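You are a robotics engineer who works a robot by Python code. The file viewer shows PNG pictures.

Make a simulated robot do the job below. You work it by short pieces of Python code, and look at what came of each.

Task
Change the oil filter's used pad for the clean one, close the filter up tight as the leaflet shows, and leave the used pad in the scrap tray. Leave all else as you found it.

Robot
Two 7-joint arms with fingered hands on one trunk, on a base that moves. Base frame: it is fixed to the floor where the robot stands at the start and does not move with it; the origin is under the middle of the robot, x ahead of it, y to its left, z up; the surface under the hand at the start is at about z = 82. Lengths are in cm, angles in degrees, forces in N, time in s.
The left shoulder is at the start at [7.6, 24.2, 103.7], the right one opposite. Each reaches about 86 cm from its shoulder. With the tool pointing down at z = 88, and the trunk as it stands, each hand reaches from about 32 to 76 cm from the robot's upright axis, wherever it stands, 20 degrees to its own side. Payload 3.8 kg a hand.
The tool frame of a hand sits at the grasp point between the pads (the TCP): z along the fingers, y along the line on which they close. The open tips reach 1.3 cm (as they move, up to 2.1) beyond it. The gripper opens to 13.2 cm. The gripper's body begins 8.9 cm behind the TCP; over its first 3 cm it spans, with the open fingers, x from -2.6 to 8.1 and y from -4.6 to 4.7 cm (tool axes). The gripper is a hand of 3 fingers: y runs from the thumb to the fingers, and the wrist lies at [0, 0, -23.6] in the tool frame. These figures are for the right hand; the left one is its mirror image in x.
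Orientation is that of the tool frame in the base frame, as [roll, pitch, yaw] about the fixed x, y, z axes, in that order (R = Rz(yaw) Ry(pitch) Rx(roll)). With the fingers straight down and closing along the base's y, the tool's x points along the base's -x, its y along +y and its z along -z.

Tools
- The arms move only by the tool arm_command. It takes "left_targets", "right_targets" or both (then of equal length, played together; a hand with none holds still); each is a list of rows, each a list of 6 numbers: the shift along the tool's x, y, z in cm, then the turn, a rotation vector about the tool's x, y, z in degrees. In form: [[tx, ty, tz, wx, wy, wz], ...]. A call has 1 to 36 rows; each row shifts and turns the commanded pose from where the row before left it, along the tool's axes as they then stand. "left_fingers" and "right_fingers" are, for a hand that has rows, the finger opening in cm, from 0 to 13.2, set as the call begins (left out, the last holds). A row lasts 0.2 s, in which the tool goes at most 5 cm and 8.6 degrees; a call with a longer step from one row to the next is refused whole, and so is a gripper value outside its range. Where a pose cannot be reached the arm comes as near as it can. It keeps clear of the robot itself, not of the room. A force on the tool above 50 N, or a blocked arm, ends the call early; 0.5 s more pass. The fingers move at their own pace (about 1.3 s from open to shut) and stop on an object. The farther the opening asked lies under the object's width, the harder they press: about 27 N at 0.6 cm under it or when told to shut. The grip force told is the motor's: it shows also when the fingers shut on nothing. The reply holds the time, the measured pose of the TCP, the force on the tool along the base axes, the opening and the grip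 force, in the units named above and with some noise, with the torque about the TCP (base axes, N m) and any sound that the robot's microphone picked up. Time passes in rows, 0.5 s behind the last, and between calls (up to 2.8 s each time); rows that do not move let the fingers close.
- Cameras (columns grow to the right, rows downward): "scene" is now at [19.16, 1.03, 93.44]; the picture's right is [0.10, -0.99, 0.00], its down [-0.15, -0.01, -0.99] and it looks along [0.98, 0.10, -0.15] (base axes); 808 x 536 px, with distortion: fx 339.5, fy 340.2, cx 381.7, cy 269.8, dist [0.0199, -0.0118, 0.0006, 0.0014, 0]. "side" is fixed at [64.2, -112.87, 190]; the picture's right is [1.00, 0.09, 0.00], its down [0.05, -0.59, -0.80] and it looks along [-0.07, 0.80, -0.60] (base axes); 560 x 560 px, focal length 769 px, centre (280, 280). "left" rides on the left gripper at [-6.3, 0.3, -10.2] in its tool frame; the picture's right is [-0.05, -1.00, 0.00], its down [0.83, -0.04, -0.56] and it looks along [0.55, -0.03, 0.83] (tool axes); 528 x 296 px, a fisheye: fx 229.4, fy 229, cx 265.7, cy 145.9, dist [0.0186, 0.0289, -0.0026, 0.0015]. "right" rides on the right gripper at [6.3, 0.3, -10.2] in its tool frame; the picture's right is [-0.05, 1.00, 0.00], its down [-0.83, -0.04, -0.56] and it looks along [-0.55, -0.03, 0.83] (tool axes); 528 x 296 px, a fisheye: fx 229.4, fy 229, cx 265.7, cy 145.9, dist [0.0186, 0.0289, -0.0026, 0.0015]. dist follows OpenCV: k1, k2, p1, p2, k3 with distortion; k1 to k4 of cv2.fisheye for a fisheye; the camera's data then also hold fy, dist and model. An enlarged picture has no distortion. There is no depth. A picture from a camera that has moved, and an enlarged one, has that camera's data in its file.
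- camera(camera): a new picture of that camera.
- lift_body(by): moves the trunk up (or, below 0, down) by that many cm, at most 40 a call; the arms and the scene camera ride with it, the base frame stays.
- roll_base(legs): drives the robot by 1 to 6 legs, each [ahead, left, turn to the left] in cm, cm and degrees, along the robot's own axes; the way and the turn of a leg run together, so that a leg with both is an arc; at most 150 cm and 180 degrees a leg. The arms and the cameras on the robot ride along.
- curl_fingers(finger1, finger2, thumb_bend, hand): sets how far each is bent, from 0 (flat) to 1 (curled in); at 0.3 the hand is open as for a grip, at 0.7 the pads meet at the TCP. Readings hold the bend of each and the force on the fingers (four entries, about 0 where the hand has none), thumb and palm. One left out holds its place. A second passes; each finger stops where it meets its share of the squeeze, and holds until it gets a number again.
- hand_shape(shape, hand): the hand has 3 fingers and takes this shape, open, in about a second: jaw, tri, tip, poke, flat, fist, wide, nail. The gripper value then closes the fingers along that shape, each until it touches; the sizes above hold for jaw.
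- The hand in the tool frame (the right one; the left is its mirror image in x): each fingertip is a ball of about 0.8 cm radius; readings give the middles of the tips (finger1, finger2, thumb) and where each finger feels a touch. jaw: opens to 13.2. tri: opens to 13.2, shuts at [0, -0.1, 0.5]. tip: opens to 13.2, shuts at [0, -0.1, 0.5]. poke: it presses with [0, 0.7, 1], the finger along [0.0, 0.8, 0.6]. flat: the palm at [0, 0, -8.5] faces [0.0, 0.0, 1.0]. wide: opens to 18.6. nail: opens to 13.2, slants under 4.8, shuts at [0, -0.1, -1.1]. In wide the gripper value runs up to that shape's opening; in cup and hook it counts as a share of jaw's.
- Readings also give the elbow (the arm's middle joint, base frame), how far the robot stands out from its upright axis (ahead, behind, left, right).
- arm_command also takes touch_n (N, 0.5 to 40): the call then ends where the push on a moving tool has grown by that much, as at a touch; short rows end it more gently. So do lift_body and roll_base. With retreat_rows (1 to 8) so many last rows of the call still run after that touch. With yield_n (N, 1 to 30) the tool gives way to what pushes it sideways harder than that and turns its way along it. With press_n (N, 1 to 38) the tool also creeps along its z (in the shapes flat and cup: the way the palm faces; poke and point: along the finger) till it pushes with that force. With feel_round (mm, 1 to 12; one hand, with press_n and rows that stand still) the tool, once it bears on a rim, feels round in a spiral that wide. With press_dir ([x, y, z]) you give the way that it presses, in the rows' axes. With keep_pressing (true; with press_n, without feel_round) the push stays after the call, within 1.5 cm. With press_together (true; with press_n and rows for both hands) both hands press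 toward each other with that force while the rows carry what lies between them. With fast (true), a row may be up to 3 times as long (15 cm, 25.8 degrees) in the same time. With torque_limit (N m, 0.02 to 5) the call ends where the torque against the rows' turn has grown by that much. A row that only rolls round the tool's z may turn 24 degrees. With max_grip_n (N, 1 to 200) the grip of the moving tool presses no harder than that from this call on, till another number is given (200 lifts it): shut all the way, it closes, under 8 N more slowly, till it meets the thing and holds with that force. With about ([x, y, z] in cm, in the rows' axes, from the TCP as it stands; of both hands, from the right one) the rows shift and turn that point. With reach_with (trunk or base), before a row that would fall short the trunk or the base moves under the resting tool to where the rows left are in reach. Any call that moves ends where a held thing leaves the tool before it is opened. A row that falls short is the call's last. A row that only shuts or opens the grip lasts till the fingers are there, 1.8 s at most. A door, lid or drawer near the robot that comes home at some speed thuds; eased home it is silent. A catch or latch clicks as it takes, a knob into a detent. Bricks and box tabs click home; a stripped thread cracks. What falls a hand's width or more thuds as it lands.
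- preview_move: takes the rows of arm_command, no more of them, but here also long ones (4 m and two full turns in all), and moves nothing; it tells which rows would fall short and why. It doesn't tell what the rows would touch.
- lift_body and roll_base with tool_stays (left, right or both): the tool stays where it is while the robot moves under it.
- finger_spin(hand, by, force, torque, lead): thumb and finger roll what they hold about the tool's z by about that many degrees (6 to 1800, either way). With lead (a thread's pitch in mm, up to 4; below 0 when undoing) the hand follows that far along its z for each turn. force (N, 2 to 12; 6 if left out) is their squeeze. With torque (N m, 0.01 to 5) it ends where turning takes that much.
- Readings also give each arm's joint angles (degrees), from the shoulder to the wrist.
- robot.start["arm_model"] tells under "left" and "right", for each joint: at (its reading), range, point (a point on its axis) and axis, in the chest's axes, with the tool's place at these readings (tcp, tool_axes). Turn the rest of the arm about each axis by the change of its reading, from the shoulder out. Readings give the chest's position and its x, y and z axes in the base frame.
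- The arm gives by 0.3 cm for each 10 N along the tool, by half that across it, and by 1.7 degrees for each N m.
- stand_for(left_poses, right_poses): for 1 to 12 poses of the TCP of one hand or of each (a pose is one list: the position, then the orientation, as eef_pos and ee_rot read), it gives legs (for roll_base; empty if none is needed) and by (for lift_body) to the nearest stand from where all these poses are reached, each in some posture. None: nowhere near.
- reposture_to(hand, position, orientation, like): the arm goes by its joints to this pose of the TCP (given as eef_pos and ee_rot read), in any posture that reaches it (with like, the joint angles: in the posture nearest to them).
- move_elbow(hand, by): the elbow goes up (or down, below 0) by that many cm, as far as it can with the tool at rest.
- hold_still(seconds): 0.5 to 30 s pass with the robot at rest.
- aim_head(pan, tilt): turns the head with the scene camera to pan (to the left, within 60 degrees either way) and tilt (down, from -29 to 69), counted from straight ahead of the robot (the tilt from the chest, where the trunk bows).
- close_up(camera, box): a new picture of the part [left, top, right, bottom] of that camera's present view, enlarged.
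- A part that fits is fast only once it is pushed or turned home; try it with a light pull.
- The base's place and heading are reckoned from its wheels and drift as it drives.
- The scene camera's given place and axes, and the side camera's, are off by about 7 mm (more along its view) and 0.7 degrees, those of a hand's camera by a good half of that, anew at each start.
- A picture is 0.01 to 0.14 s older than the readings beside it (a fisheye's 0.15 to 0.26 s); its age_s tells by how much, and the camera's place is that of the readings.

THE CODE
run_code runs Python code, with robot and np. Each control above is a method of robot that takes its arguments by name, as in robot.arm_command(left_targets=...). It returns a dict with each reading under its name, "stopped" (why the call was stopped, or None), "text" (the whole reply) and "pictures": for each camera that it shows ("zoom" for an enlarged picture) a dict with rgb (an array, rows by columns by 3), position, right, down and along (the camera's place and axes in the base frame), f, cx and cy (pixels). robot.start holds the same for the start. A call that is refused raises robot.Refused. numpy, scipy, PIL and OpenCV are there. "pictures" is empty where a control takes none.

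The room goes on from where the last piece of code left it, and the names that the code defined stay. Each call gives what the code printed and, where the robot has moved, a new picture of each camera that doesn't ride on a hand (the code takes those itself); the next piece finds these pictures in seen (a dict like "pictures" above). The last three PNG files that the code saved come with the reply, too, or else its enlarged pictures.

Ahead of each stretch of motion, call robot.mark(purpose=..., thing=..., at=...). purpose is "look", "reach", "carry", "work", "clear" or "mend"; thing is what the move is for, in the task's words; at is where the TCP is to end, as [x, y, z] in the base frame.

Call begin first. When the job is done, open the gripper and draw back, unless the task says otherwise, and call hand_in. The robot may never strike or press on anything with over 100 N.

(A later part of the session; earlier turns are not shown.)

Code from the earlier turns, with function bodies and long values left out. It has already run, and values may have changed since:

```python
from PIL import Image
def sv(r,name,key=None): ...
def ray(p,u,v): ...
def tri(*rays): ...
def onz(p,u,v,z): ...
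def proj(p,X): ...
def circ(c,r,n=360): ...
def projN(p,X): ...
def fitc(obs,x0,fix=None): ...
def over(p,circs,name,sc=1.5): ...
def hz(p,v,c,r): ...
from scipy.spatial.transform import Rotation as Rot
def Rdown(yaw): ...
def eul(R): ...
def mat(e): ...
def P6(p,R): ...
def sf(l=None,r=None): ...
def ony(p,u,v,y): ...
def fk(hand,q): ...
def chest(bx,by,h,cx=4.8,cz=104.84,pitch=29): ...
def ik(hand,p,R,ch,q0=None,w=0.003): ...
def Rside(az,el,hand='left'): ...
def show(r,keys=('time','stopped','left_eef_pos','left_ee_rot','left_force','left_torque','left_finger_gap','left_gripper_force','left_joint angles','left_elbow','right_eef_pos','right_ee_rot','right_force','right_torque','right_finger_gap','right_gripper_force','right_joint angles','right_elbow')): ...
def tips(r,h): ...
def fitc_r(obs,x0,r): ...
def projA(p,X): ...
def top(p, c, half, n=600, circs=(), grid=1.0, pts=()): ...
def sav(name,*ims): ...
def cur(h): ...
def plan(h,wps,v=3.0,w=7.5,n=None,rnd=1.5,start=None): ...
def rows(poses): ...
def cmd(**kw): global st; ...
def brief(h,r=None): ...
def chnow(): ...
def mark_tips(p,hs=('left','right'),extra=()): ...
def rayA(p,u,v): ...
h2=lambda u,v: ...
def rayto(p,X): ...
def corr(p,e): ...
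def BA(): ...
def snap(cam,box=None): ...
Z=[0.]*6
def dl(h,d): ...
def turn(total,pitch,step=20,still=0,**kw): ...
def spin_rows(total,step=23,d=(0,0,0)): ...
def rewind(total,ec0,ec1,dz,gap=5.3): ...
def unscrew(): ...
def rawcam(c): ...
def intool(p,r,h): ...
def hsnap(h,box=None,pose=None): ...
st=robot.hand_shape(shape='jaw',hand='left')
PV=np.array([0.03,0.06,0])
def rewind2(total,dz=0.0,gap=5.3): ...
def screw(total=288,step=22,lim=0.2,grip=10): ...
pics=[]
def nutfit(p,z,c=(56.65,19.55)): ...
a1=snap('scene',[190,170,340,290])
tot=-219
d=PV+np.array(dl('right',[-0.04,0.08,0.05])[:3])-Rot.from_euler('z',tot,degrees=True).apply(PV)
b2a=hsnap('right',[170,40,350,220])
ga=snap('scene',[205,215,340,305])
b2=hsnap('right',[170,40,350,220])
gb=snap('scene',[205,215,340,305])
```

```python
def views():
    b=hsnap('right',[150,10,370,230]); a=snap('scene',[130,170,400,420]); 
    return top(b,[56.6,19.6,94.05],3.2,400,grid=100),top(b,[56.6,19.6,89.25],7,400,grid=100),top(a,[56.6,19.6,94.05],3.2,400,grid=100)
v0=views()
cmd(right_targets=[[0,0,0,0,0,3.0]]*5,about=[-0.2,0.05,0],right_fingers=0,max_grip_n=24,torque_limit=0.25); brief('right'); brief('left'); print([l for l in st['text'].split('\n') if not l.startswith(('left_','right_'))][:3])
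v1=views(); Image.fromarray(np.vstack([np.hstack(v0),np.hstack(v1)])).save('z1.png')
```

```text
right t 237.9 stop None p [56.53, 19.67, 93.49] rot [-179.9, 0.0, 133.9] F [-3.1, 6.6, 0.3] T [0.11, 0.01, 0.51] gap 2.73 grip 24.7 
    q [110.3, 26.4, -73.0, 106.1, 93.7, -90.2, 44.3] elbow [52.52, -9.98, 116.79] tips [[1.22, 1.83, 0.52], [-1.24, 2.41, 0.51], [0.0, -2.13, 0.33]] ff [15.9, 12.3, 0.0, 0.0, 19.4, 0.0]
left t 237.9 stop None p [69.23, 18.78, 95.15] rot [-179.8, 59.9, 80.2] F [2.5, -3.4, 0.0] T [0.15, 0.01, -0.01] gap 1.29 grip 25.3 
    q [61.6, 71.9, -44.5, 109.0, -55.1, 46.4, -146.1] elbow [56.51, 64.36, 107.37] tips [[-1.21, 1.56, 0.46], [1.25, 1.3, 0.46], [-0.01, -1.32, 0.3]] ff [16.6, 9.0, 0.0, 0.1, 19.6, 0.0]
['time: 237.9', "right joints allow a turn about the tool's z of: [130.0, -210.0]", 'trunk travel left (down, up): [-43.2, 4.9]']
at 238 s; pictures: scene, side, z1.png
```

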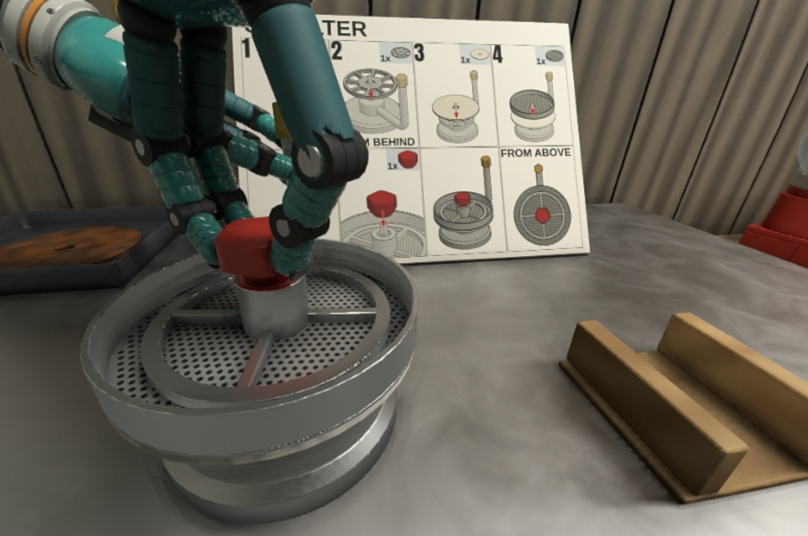

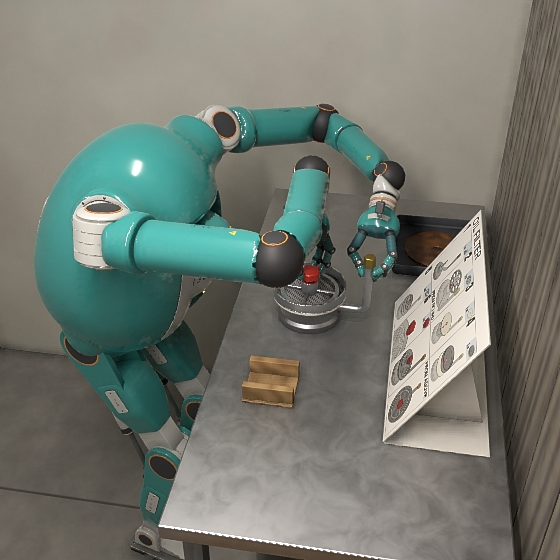

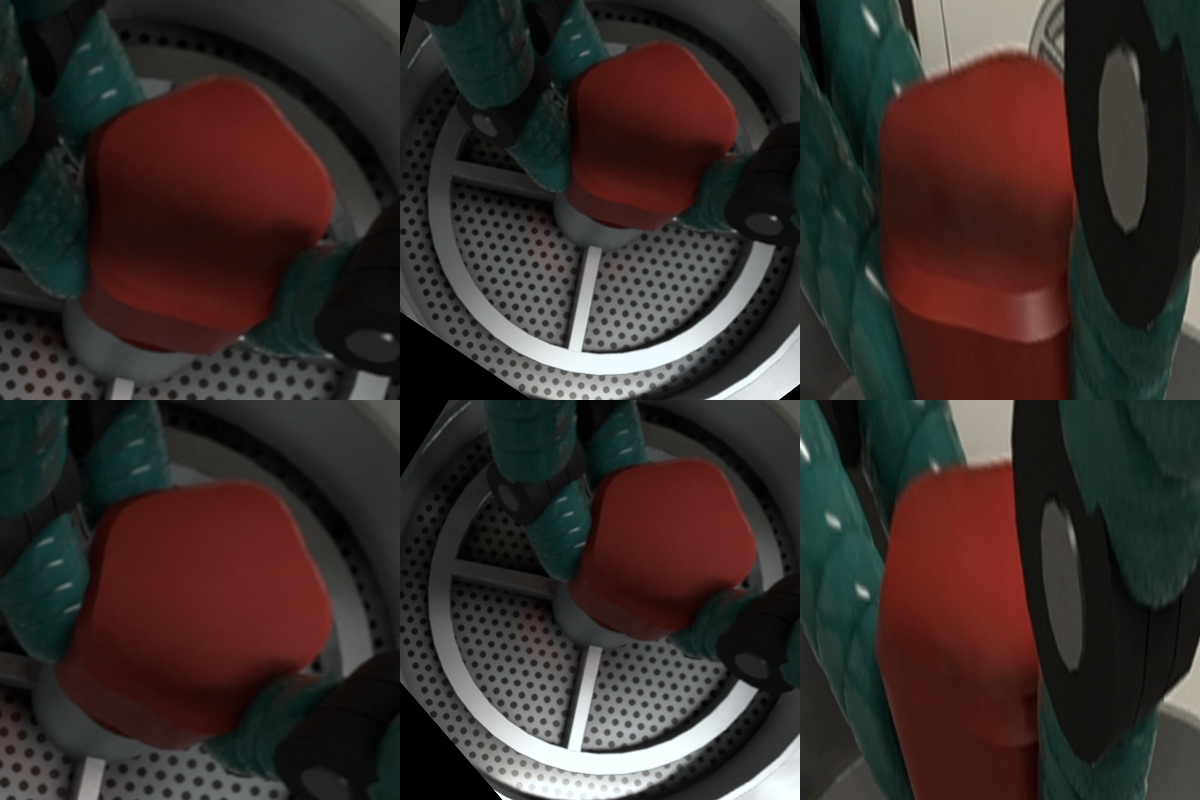

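```python
cmd(right_targets=[dl('right',[-0.03,0.07,0])[:3]+[0,0,3.0]]+[[0,0,0,0,0,4.0]]*8,about=[-0.2,0.05,0],right_fingers=0,max_grip_n=27,torque_limit=0.3); brief('right'); brief('left'); print([l for l in st['text'].split('\n') if not l.startswith(('left_','right_'))])
v2=views(); Image.fromarray(np.vstack([np.hstack(v1),np.hstack(v2)])).save('z1.png')
```

```text
right t 240.3 stop stopped in row 7 (right hand): the torque grew by the amount asked; the commanded pose is now the measured one p [56.55, 20.0, 93.33] rot [-180.0, -0.3, 111.3] F [0.4, 0.7, -1.0] T [-0.05, -0.02, 0.44] gap 2.74 grip 27.0 
    q [110.2, 26.1, -72.9, 105.7, 93.7, -89.9, 66.8] elbow [52.51, -9.72, 116.95] tips [[1.18, 1.78, 0.41], [-1.24, 2.41, 0.51], [0.0, -2.13, 0.33]] ff [14.7, 14.5, 0.0, 0.0, 23.8, 0.0]
left t 240.3 stop stopped in row 7 (right hand): the torque grew by the amount asked; the commanded pose is now the measured one p [69.26, 18.76, 95.14] rot [-179.7, 59.9, 80.2] F [0.8, -0.1, 0.0] T [0.12, 0.03, -0.06] gap 1.3 grip 25.0 
    q [61.7, 71.8, -44.5, 108.7, -55.0, 46.7, -146.2] elbow [56.8, 63.82, 107.61] tips [[-1.21, 1.56, 0.46], [1.25, 1.3, 0.46], [-0.01, -1.32, 0.3]] ff [16.1, 9.2, 0.0, 0.0, 22.9, 0.0]
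['time: 240.3', "right joints allow a turn about the tool's z of: [100.0, -240.0]", 'trunk travel left (down, up): [-43.3, 4.9]', 'robot x, y, heading: [20.74, 21.19, -15.0]', 'stands out: [52.9, 28.0, 57.4, 30.8]', 'chest position: [22.71, 20.97, 113.68]', 'chest axes: [[0.9159, -0.2433, -0.3191], [0.2567, 0.9665, 0.0], [0.3085, -0.0819, 0.9477]]', 'head pan, tilt: [1.9, 27.0]', 'stopped in row 7 (right hand): the torque grew by the amount asked; the commanded pose is now the measured one']
at 240 s; pictures: scene, side, z1.png
```

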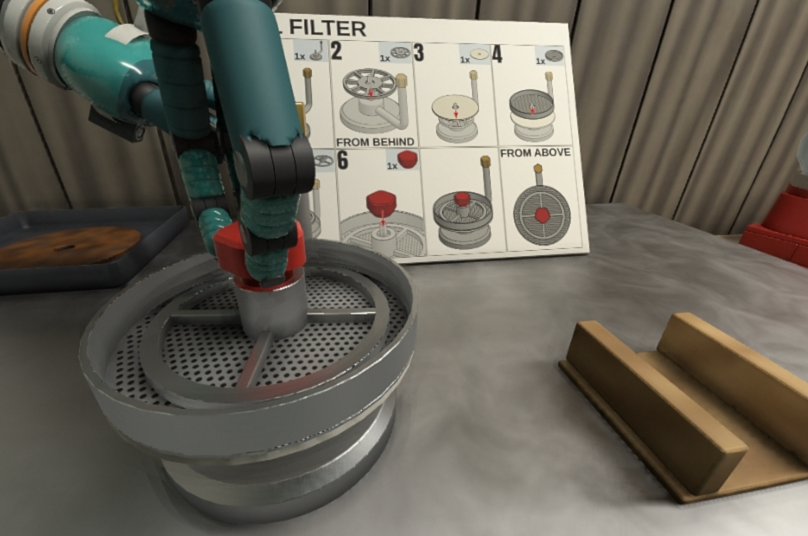

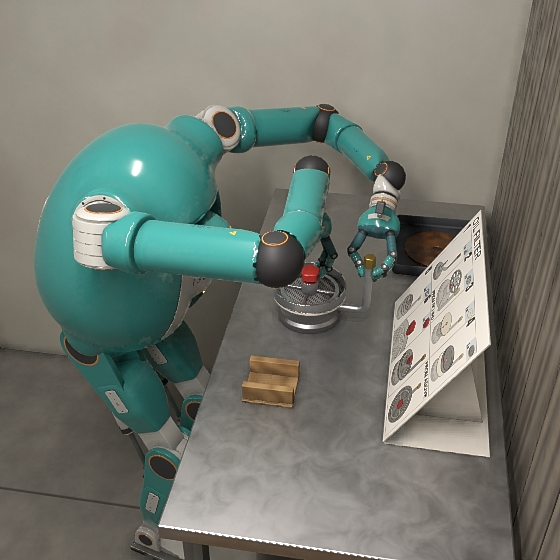

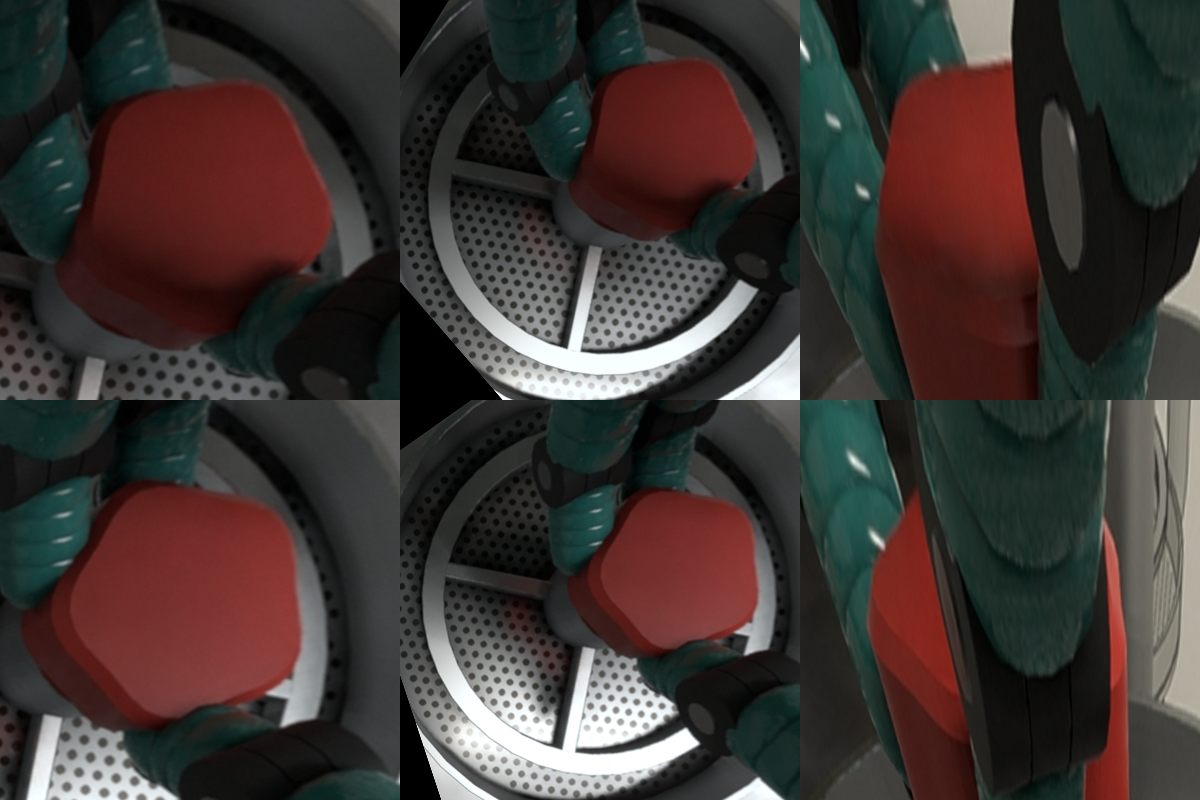

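```python
robot.mark(purpose='clear',thing="oil filter",at=[57,2,106])
p,R=cur('right'); pl,Rl=cur('left')
rp=plan('right',[(p+[0,0,7],R),([57,2,106],Rdown(-30))],v=3.0,rnd=1.5); n=len(rp)-1
lp=plan('left',[(pl-Rl[:,2]*8,Rl),([68,38,106],Rside(-90,-50))],n=n)
lr=[Z]*3+rows(lp); rr=[Z]*3+rows(rp)
t=robot.preview_move(left_targets=lr,right_targets=rr)['text']; print(t)
cmd(left_targets=lr,right_targets=rr,left_fingers=7.0,right_fingers=8.0); brief('left'); brief('right'); print([l for l in st['text'].split('\n') if not l.startswith(('left_','right_'))])
sav('z1.png',snap('scene',[60,180,440,536])['rgb']); sav('z2.png',snap('side',[255,240,385,350])['rgb'],snap('side',[380,195,500,295])['rgb']); sav('z3.png',snap('scene',[190,190,360,350])['rgb'])
```

```text
every row is in reach
left fingertips at the last pose, as now bent (base frame): [[69.5, 36.6, 106.3], [69.3, 38.4, 104.7], [66.7, 37.7, 105.7]]
right fingertips at the last pose, as now bent (base frame): [[56.6, 4.0, 105.7], [59.0, 3.4, 105.6], [55.7, 0.1, 105.8]]
left t 244.8 stop None p [67.83, 37.87, 106.0] rot [-179.9, 39.9, 90.1] F [0.0, 0.3, 0.4] T [-0.01, -0.01, -0.01] gap 6.94 grip 0.0 
    q [51.4, 113.0, -28.2, 115.1, -35.7, 60.5, -147.7] elbow [43.9, 71.11, 125.42] tips [[-1.26, 4.25, 0.54], [1.18, 4.32, 0.55], [0.03, -4.43, 0.4]] ff [0.0, 0.0, 0.1, 0.0, 0.1, 0.0]
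right t 244.8 stop None p [56.7, 1.84, 106.2] rot [-179.9, -0.1, 149.1] F [0.2, 0.3, 0.4] T [-0.03, 0.0, 0.0] gap 7.94 grip 0.1 
    q [109.8, 56.6, -58.0, 113.7, 108.3, -103.2, 11.0] elbow [44.25, -24.19, 122.1] tips [[1.22, 4.81, 0.45], [-1.21, 4.83, 0.42], [0.08, -4.91, 0.38]] ff [0.0, 0.0, 0.0, 0.0, 0.1, 0.0]
['time: 244.8', "left joints allow a turn about the tool's z of: [20.0, -360.0]", "right joints allow a turn about the tool's z of: [170.0, -180.0]", 'trunk travel left (down, up): [-43.3, 4.9]', 'robot x, y, heading: [20.74, 21.2, -15.0]', 'stands out: [47.7, 28.0, 61.5, 44.7]', 'chest position: [22.71, 20.98, 113.91]', 'chest axes: [[0.9175, -0.2436, -0.3144], [0.2566, 0.9665, -0.0001], [0.3038, -0.0806, 0.9493]]', 'head pan, tilt: [1.9, 27.0]']
at 245 s; pictures: scene, side, z1.png, z2.png, z3.png
```

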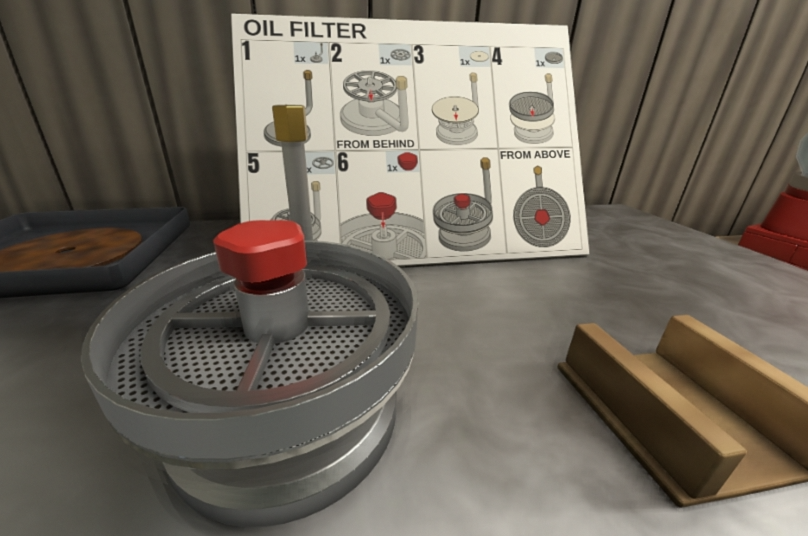

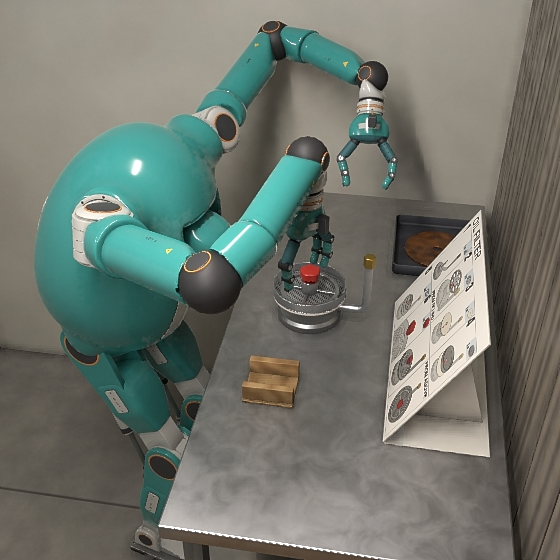

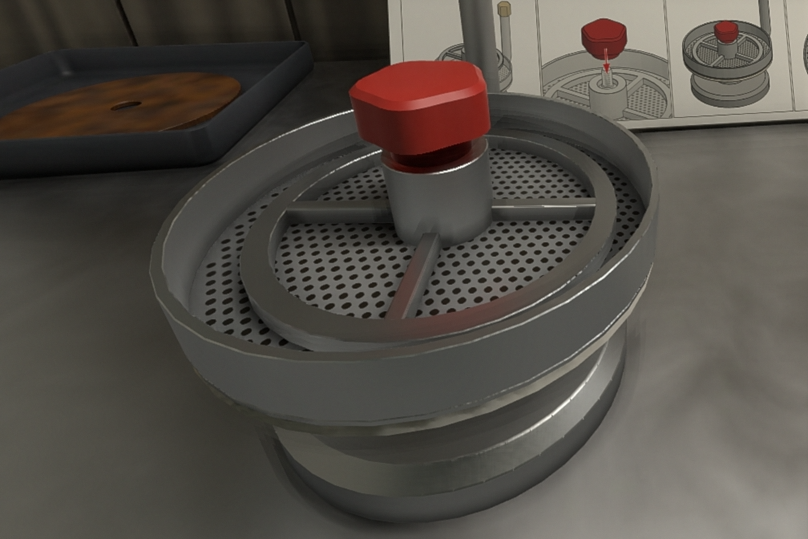

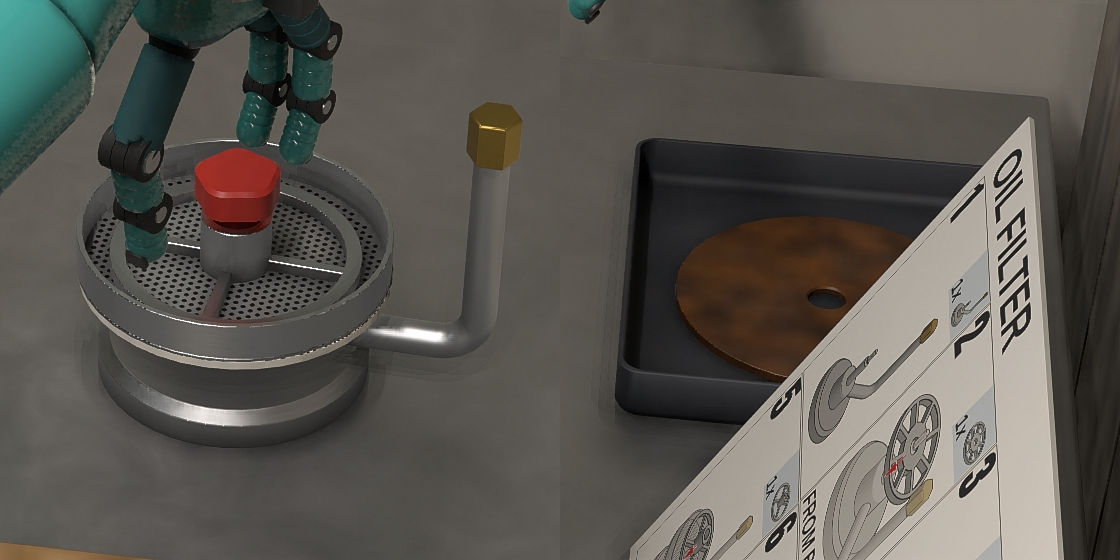

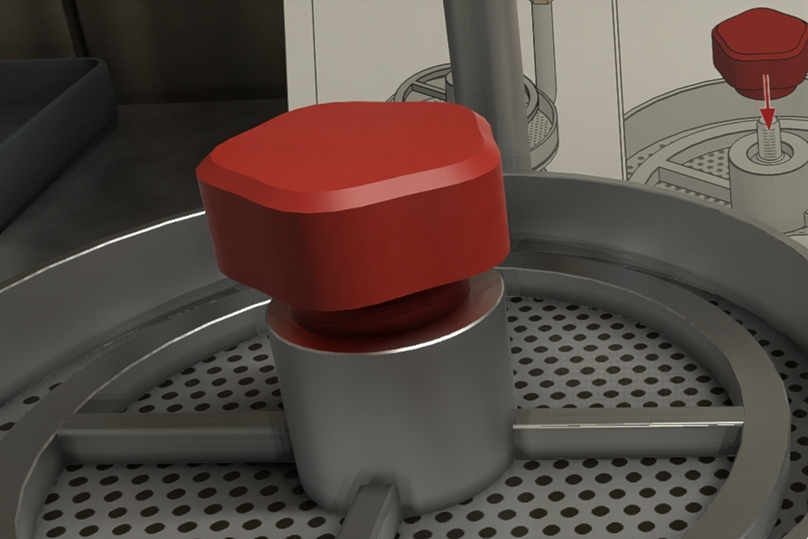

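Request:
hand_in()

```text
Handed in.
```

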